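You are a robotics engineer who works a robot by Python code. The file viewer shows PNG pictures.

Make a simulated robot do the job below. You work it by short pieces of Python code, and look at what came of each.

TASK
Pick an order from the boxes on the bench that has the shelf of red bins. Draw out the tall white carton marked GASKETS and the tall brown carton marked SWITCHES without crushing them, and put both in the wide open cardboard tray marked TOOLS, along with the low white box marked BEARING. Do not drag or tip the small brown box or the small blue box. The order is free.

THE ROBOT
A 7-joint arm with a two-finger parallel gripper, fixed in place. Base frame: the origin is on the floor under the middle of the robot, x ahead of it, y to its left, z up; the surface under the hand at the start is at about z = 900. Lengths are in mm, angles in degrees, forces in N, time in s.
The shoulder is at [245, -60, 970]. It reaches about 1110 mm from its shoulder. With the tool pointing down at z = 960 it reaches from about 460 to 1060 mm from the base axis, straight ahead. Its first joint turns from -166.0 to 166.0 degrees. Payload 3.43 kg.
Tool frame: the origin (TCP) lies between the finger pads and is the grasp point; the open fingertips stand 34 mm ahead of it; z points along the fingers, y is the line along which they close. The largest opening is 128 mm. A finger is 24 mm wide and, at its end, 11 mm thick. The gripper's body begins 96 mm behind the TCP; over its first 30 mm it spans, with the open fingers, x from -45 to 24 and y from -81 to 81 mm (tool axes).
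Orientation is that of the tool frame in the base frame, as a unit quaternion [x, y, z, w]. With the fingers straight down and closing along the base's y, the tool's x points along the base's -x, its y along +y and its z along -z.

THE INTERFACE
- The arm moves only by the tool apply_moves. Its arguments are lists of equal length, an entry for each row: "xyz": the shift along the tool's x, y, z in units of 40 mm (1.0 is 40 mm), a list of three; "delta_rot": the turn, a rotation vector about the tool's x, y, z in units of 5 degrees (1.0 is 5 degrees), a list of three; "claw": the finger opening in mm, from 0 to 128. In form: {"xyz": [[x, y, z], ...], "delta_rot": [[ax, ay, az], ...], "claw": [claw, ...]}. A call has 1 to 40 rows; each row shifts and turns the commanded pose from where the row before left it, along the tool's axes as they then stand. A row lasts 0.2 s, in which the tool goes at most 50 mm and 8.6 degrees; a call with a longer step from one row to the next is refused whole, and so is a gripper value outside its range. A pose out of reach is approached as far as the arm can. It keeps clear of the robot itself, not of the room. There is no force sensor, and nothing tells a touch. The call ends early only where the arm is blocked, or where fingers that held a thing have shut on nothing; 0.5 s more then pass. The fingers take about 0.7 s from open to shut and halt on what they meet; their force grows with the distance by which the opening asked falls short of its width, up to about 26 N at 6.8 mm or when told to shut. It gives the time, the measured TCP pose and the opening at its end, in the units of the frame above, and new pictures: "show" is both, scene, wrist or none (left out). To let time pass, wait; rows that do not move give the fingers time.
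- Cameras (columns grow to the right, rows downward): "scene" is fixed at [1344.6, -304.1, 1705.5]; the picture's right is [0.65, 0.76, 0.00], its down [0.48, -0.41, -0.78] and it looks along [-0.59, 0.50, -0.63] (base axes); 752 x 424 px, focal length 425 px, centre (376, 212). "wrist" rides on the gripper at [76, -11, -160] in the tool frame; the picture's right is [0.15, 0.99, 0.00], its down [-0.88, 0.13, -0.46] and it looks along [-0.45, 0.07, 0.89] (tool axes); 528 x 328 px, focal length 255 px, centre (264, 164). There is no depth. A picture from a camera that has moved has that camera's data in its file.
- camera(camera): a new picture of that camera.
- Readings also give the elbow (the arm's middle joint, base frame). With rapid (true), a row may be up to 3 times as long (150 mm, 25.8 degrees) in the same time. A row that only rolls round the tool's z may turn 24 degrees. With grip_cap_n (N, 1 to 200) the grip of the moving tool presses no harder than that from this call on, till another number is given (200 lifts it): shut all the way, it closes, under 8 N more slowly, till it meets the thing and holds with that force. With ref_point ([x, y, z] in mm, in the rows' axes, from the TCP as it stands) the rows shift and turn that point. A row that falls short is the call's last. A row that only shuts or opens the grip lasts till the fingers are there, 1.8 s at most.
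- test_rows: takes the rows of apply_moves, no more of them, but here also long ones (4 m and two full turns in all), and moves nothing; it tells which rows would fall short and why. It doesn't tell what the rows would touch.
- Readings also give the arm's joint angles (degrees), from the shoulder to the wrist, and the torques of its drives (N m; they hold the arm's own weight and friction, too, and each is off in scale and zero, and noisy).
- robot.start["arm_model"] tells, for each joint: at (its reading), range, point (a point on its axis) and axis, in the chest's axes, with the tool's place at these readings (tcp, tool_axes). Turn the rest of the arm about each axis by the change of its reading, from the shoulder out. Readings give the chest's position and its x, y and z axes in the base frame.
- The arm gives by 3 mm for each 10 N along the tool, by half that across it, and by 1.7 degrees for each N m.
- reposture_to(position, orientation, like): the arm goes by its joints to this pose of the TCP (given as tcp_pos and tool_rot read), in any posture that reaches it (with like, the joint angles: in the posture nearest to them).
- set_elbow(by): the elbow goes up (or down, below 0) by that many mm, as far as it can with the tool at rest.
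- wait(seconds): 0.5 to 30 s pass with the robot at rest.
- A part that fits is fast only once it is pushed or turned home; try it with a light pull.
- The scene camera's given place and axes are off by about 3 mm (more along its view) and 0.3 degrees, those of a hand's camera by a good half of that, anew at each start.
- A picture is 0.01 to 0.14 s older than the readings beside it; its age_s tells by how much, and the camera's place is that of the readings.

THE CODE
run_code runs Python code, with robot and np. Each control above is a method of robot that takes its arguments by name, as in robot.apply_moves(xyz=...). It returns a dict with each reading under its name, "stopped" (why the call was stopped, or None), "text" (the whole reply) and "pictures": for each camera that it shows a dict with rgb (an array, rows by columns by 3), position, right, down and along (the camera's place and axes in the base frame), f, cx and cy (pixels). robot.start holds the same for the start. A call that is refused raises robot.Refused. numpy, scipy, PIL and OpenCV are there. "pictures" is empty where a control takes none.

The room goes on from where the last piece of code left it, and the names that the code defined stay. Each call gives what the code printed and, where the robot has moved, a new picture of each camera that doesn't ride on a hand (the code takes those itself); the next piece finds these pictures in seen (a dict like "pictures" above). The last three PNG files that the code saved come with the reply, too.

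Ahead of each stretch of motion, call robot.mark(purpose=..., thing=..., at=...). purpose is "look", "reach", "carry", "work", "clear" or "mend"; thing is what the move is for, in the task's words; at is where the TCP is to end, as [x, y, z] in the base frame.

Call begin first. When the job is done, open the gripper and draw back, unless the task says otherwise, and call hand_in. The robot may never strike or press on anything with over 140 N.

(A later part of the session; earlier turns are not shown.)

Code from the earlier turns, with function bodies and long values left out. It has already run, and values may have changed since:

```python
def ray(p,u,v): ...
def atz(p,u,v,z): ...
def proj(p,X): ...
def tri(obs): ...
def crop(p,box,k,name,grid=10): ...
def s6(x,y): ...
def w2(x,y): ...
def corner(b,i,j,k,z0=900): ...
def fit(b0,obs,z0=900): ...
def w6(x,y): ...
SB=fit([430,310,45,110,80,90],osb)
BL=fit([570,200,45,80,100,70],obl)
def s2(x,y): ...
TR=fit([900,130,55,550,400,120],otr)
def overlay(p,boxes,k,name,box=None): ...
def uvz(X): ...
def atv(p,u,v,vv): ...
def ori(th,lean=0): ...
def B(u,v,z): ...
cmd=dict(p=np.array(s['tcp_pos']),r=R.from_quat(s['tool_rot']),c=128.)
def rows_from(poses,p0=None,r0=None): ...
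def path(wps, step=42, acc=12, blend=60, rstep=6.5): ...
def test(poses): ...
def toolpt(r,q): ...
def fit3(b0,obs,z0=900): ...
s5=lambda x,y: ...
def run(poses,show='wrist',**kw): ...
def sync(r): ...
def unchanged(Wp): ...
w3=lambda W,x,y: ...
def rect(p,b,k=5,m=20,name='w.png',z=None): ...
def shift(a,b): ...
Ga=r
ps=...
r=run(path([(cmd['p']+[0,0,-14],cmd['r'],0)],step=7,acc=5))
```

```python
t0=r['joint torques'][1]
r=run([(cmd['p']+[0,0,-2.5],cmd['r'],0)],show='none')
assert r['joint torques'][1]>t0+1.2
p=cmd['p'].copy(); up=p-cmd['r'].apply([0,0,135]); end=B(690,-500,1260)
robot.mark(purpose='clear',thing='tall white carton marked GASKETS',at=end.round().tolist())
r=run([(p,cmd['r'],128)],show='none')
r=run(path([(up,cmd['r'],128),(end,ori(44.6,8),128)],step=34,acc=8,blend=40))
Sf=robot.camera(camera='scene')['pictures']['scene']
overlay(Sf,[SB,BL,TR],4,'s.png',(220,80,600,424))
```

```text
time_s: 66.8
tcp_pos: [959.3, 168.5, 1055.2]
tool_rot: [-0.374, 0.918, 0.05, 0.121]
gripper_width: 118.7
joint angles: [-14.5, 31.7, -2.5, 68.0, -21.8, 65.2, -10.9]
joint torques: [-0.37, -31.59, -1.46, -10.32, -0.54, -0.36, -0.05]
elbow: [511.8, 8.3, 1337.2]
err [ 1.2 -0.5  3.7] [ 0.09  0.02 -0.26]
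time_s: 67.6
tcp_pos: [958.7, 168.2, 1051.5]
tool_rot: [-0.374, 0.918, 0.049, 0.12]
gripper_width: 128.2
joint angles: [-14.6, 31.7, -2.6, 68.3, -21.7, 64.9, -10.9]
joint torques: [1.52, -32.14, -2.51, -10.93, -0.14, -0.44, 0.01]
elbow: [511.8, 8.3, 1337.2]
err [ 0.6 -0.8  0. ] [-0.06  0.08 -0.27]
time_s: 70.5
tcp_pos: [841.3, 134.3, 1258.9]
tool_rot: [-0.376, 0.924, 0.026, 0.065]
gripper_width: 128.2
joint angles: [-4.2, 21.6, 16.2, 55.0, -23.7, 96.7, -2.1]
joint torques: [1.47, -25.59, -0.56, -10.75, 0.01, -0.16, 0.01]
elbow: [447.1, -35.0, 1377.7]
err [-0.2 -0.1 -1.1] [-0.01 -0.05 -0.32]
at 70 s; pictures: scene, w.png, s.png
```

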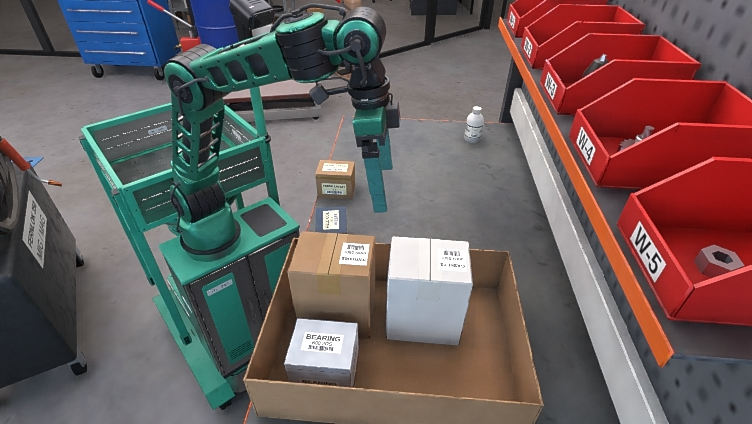

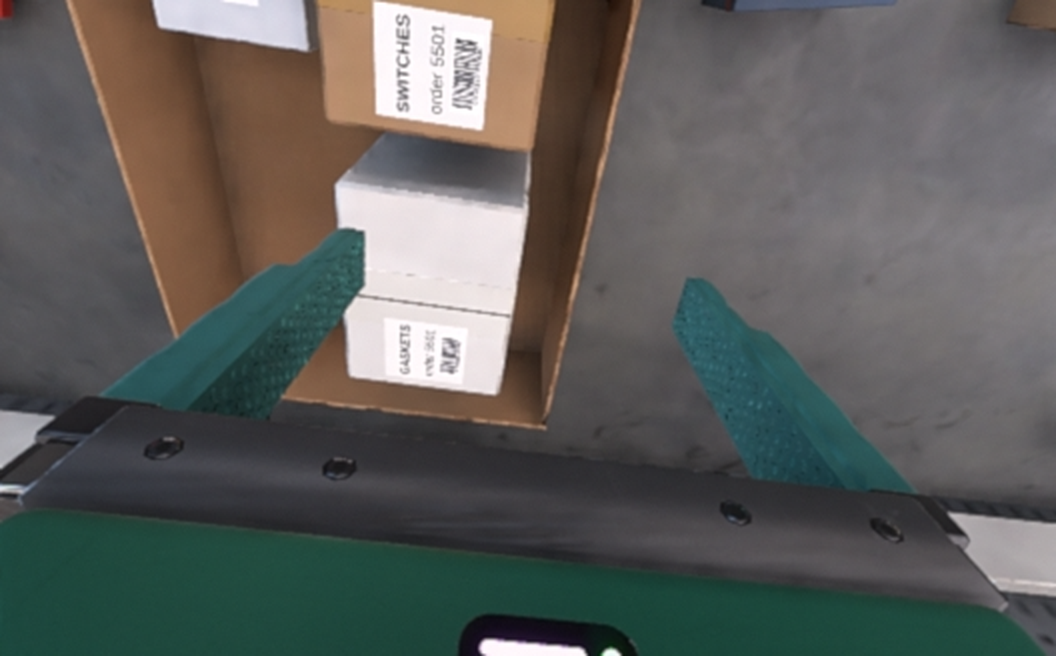

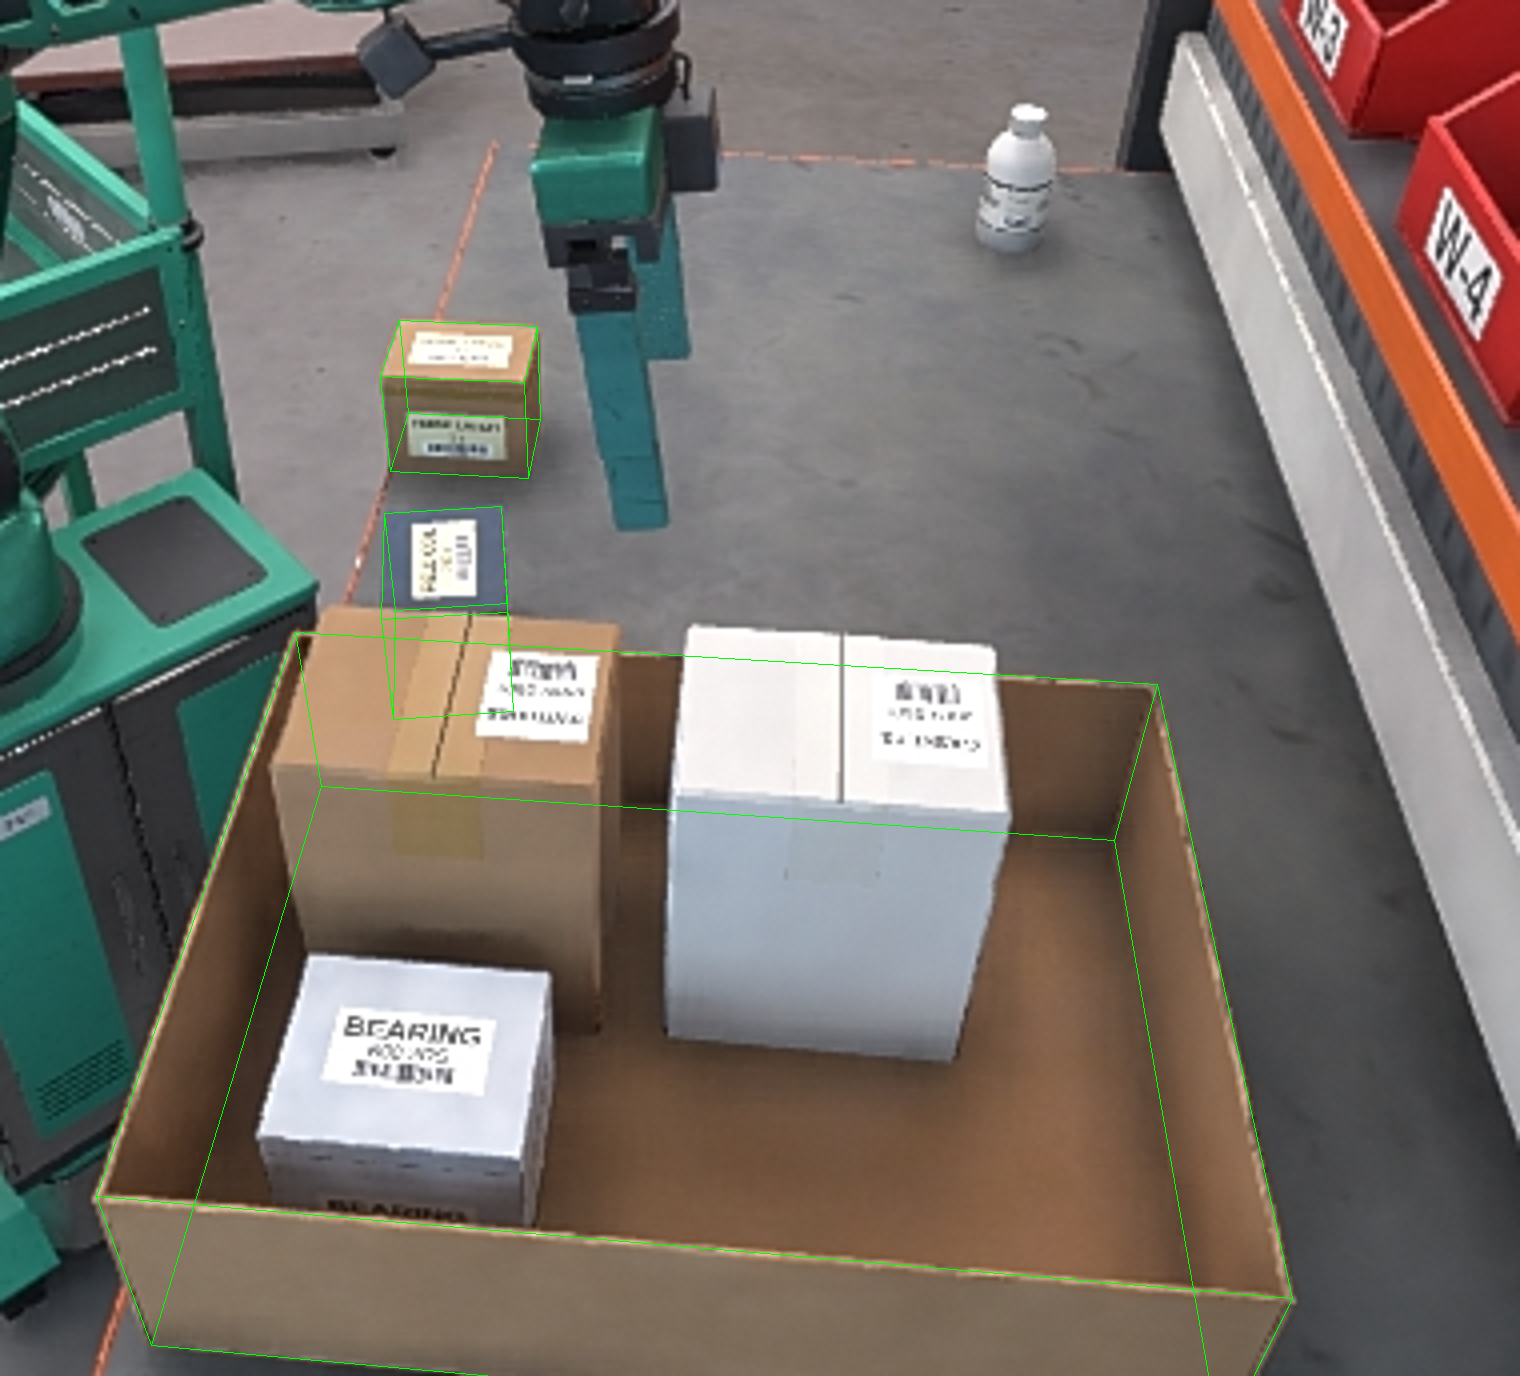

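Request:
hand_in()

```text
Handed in.
```

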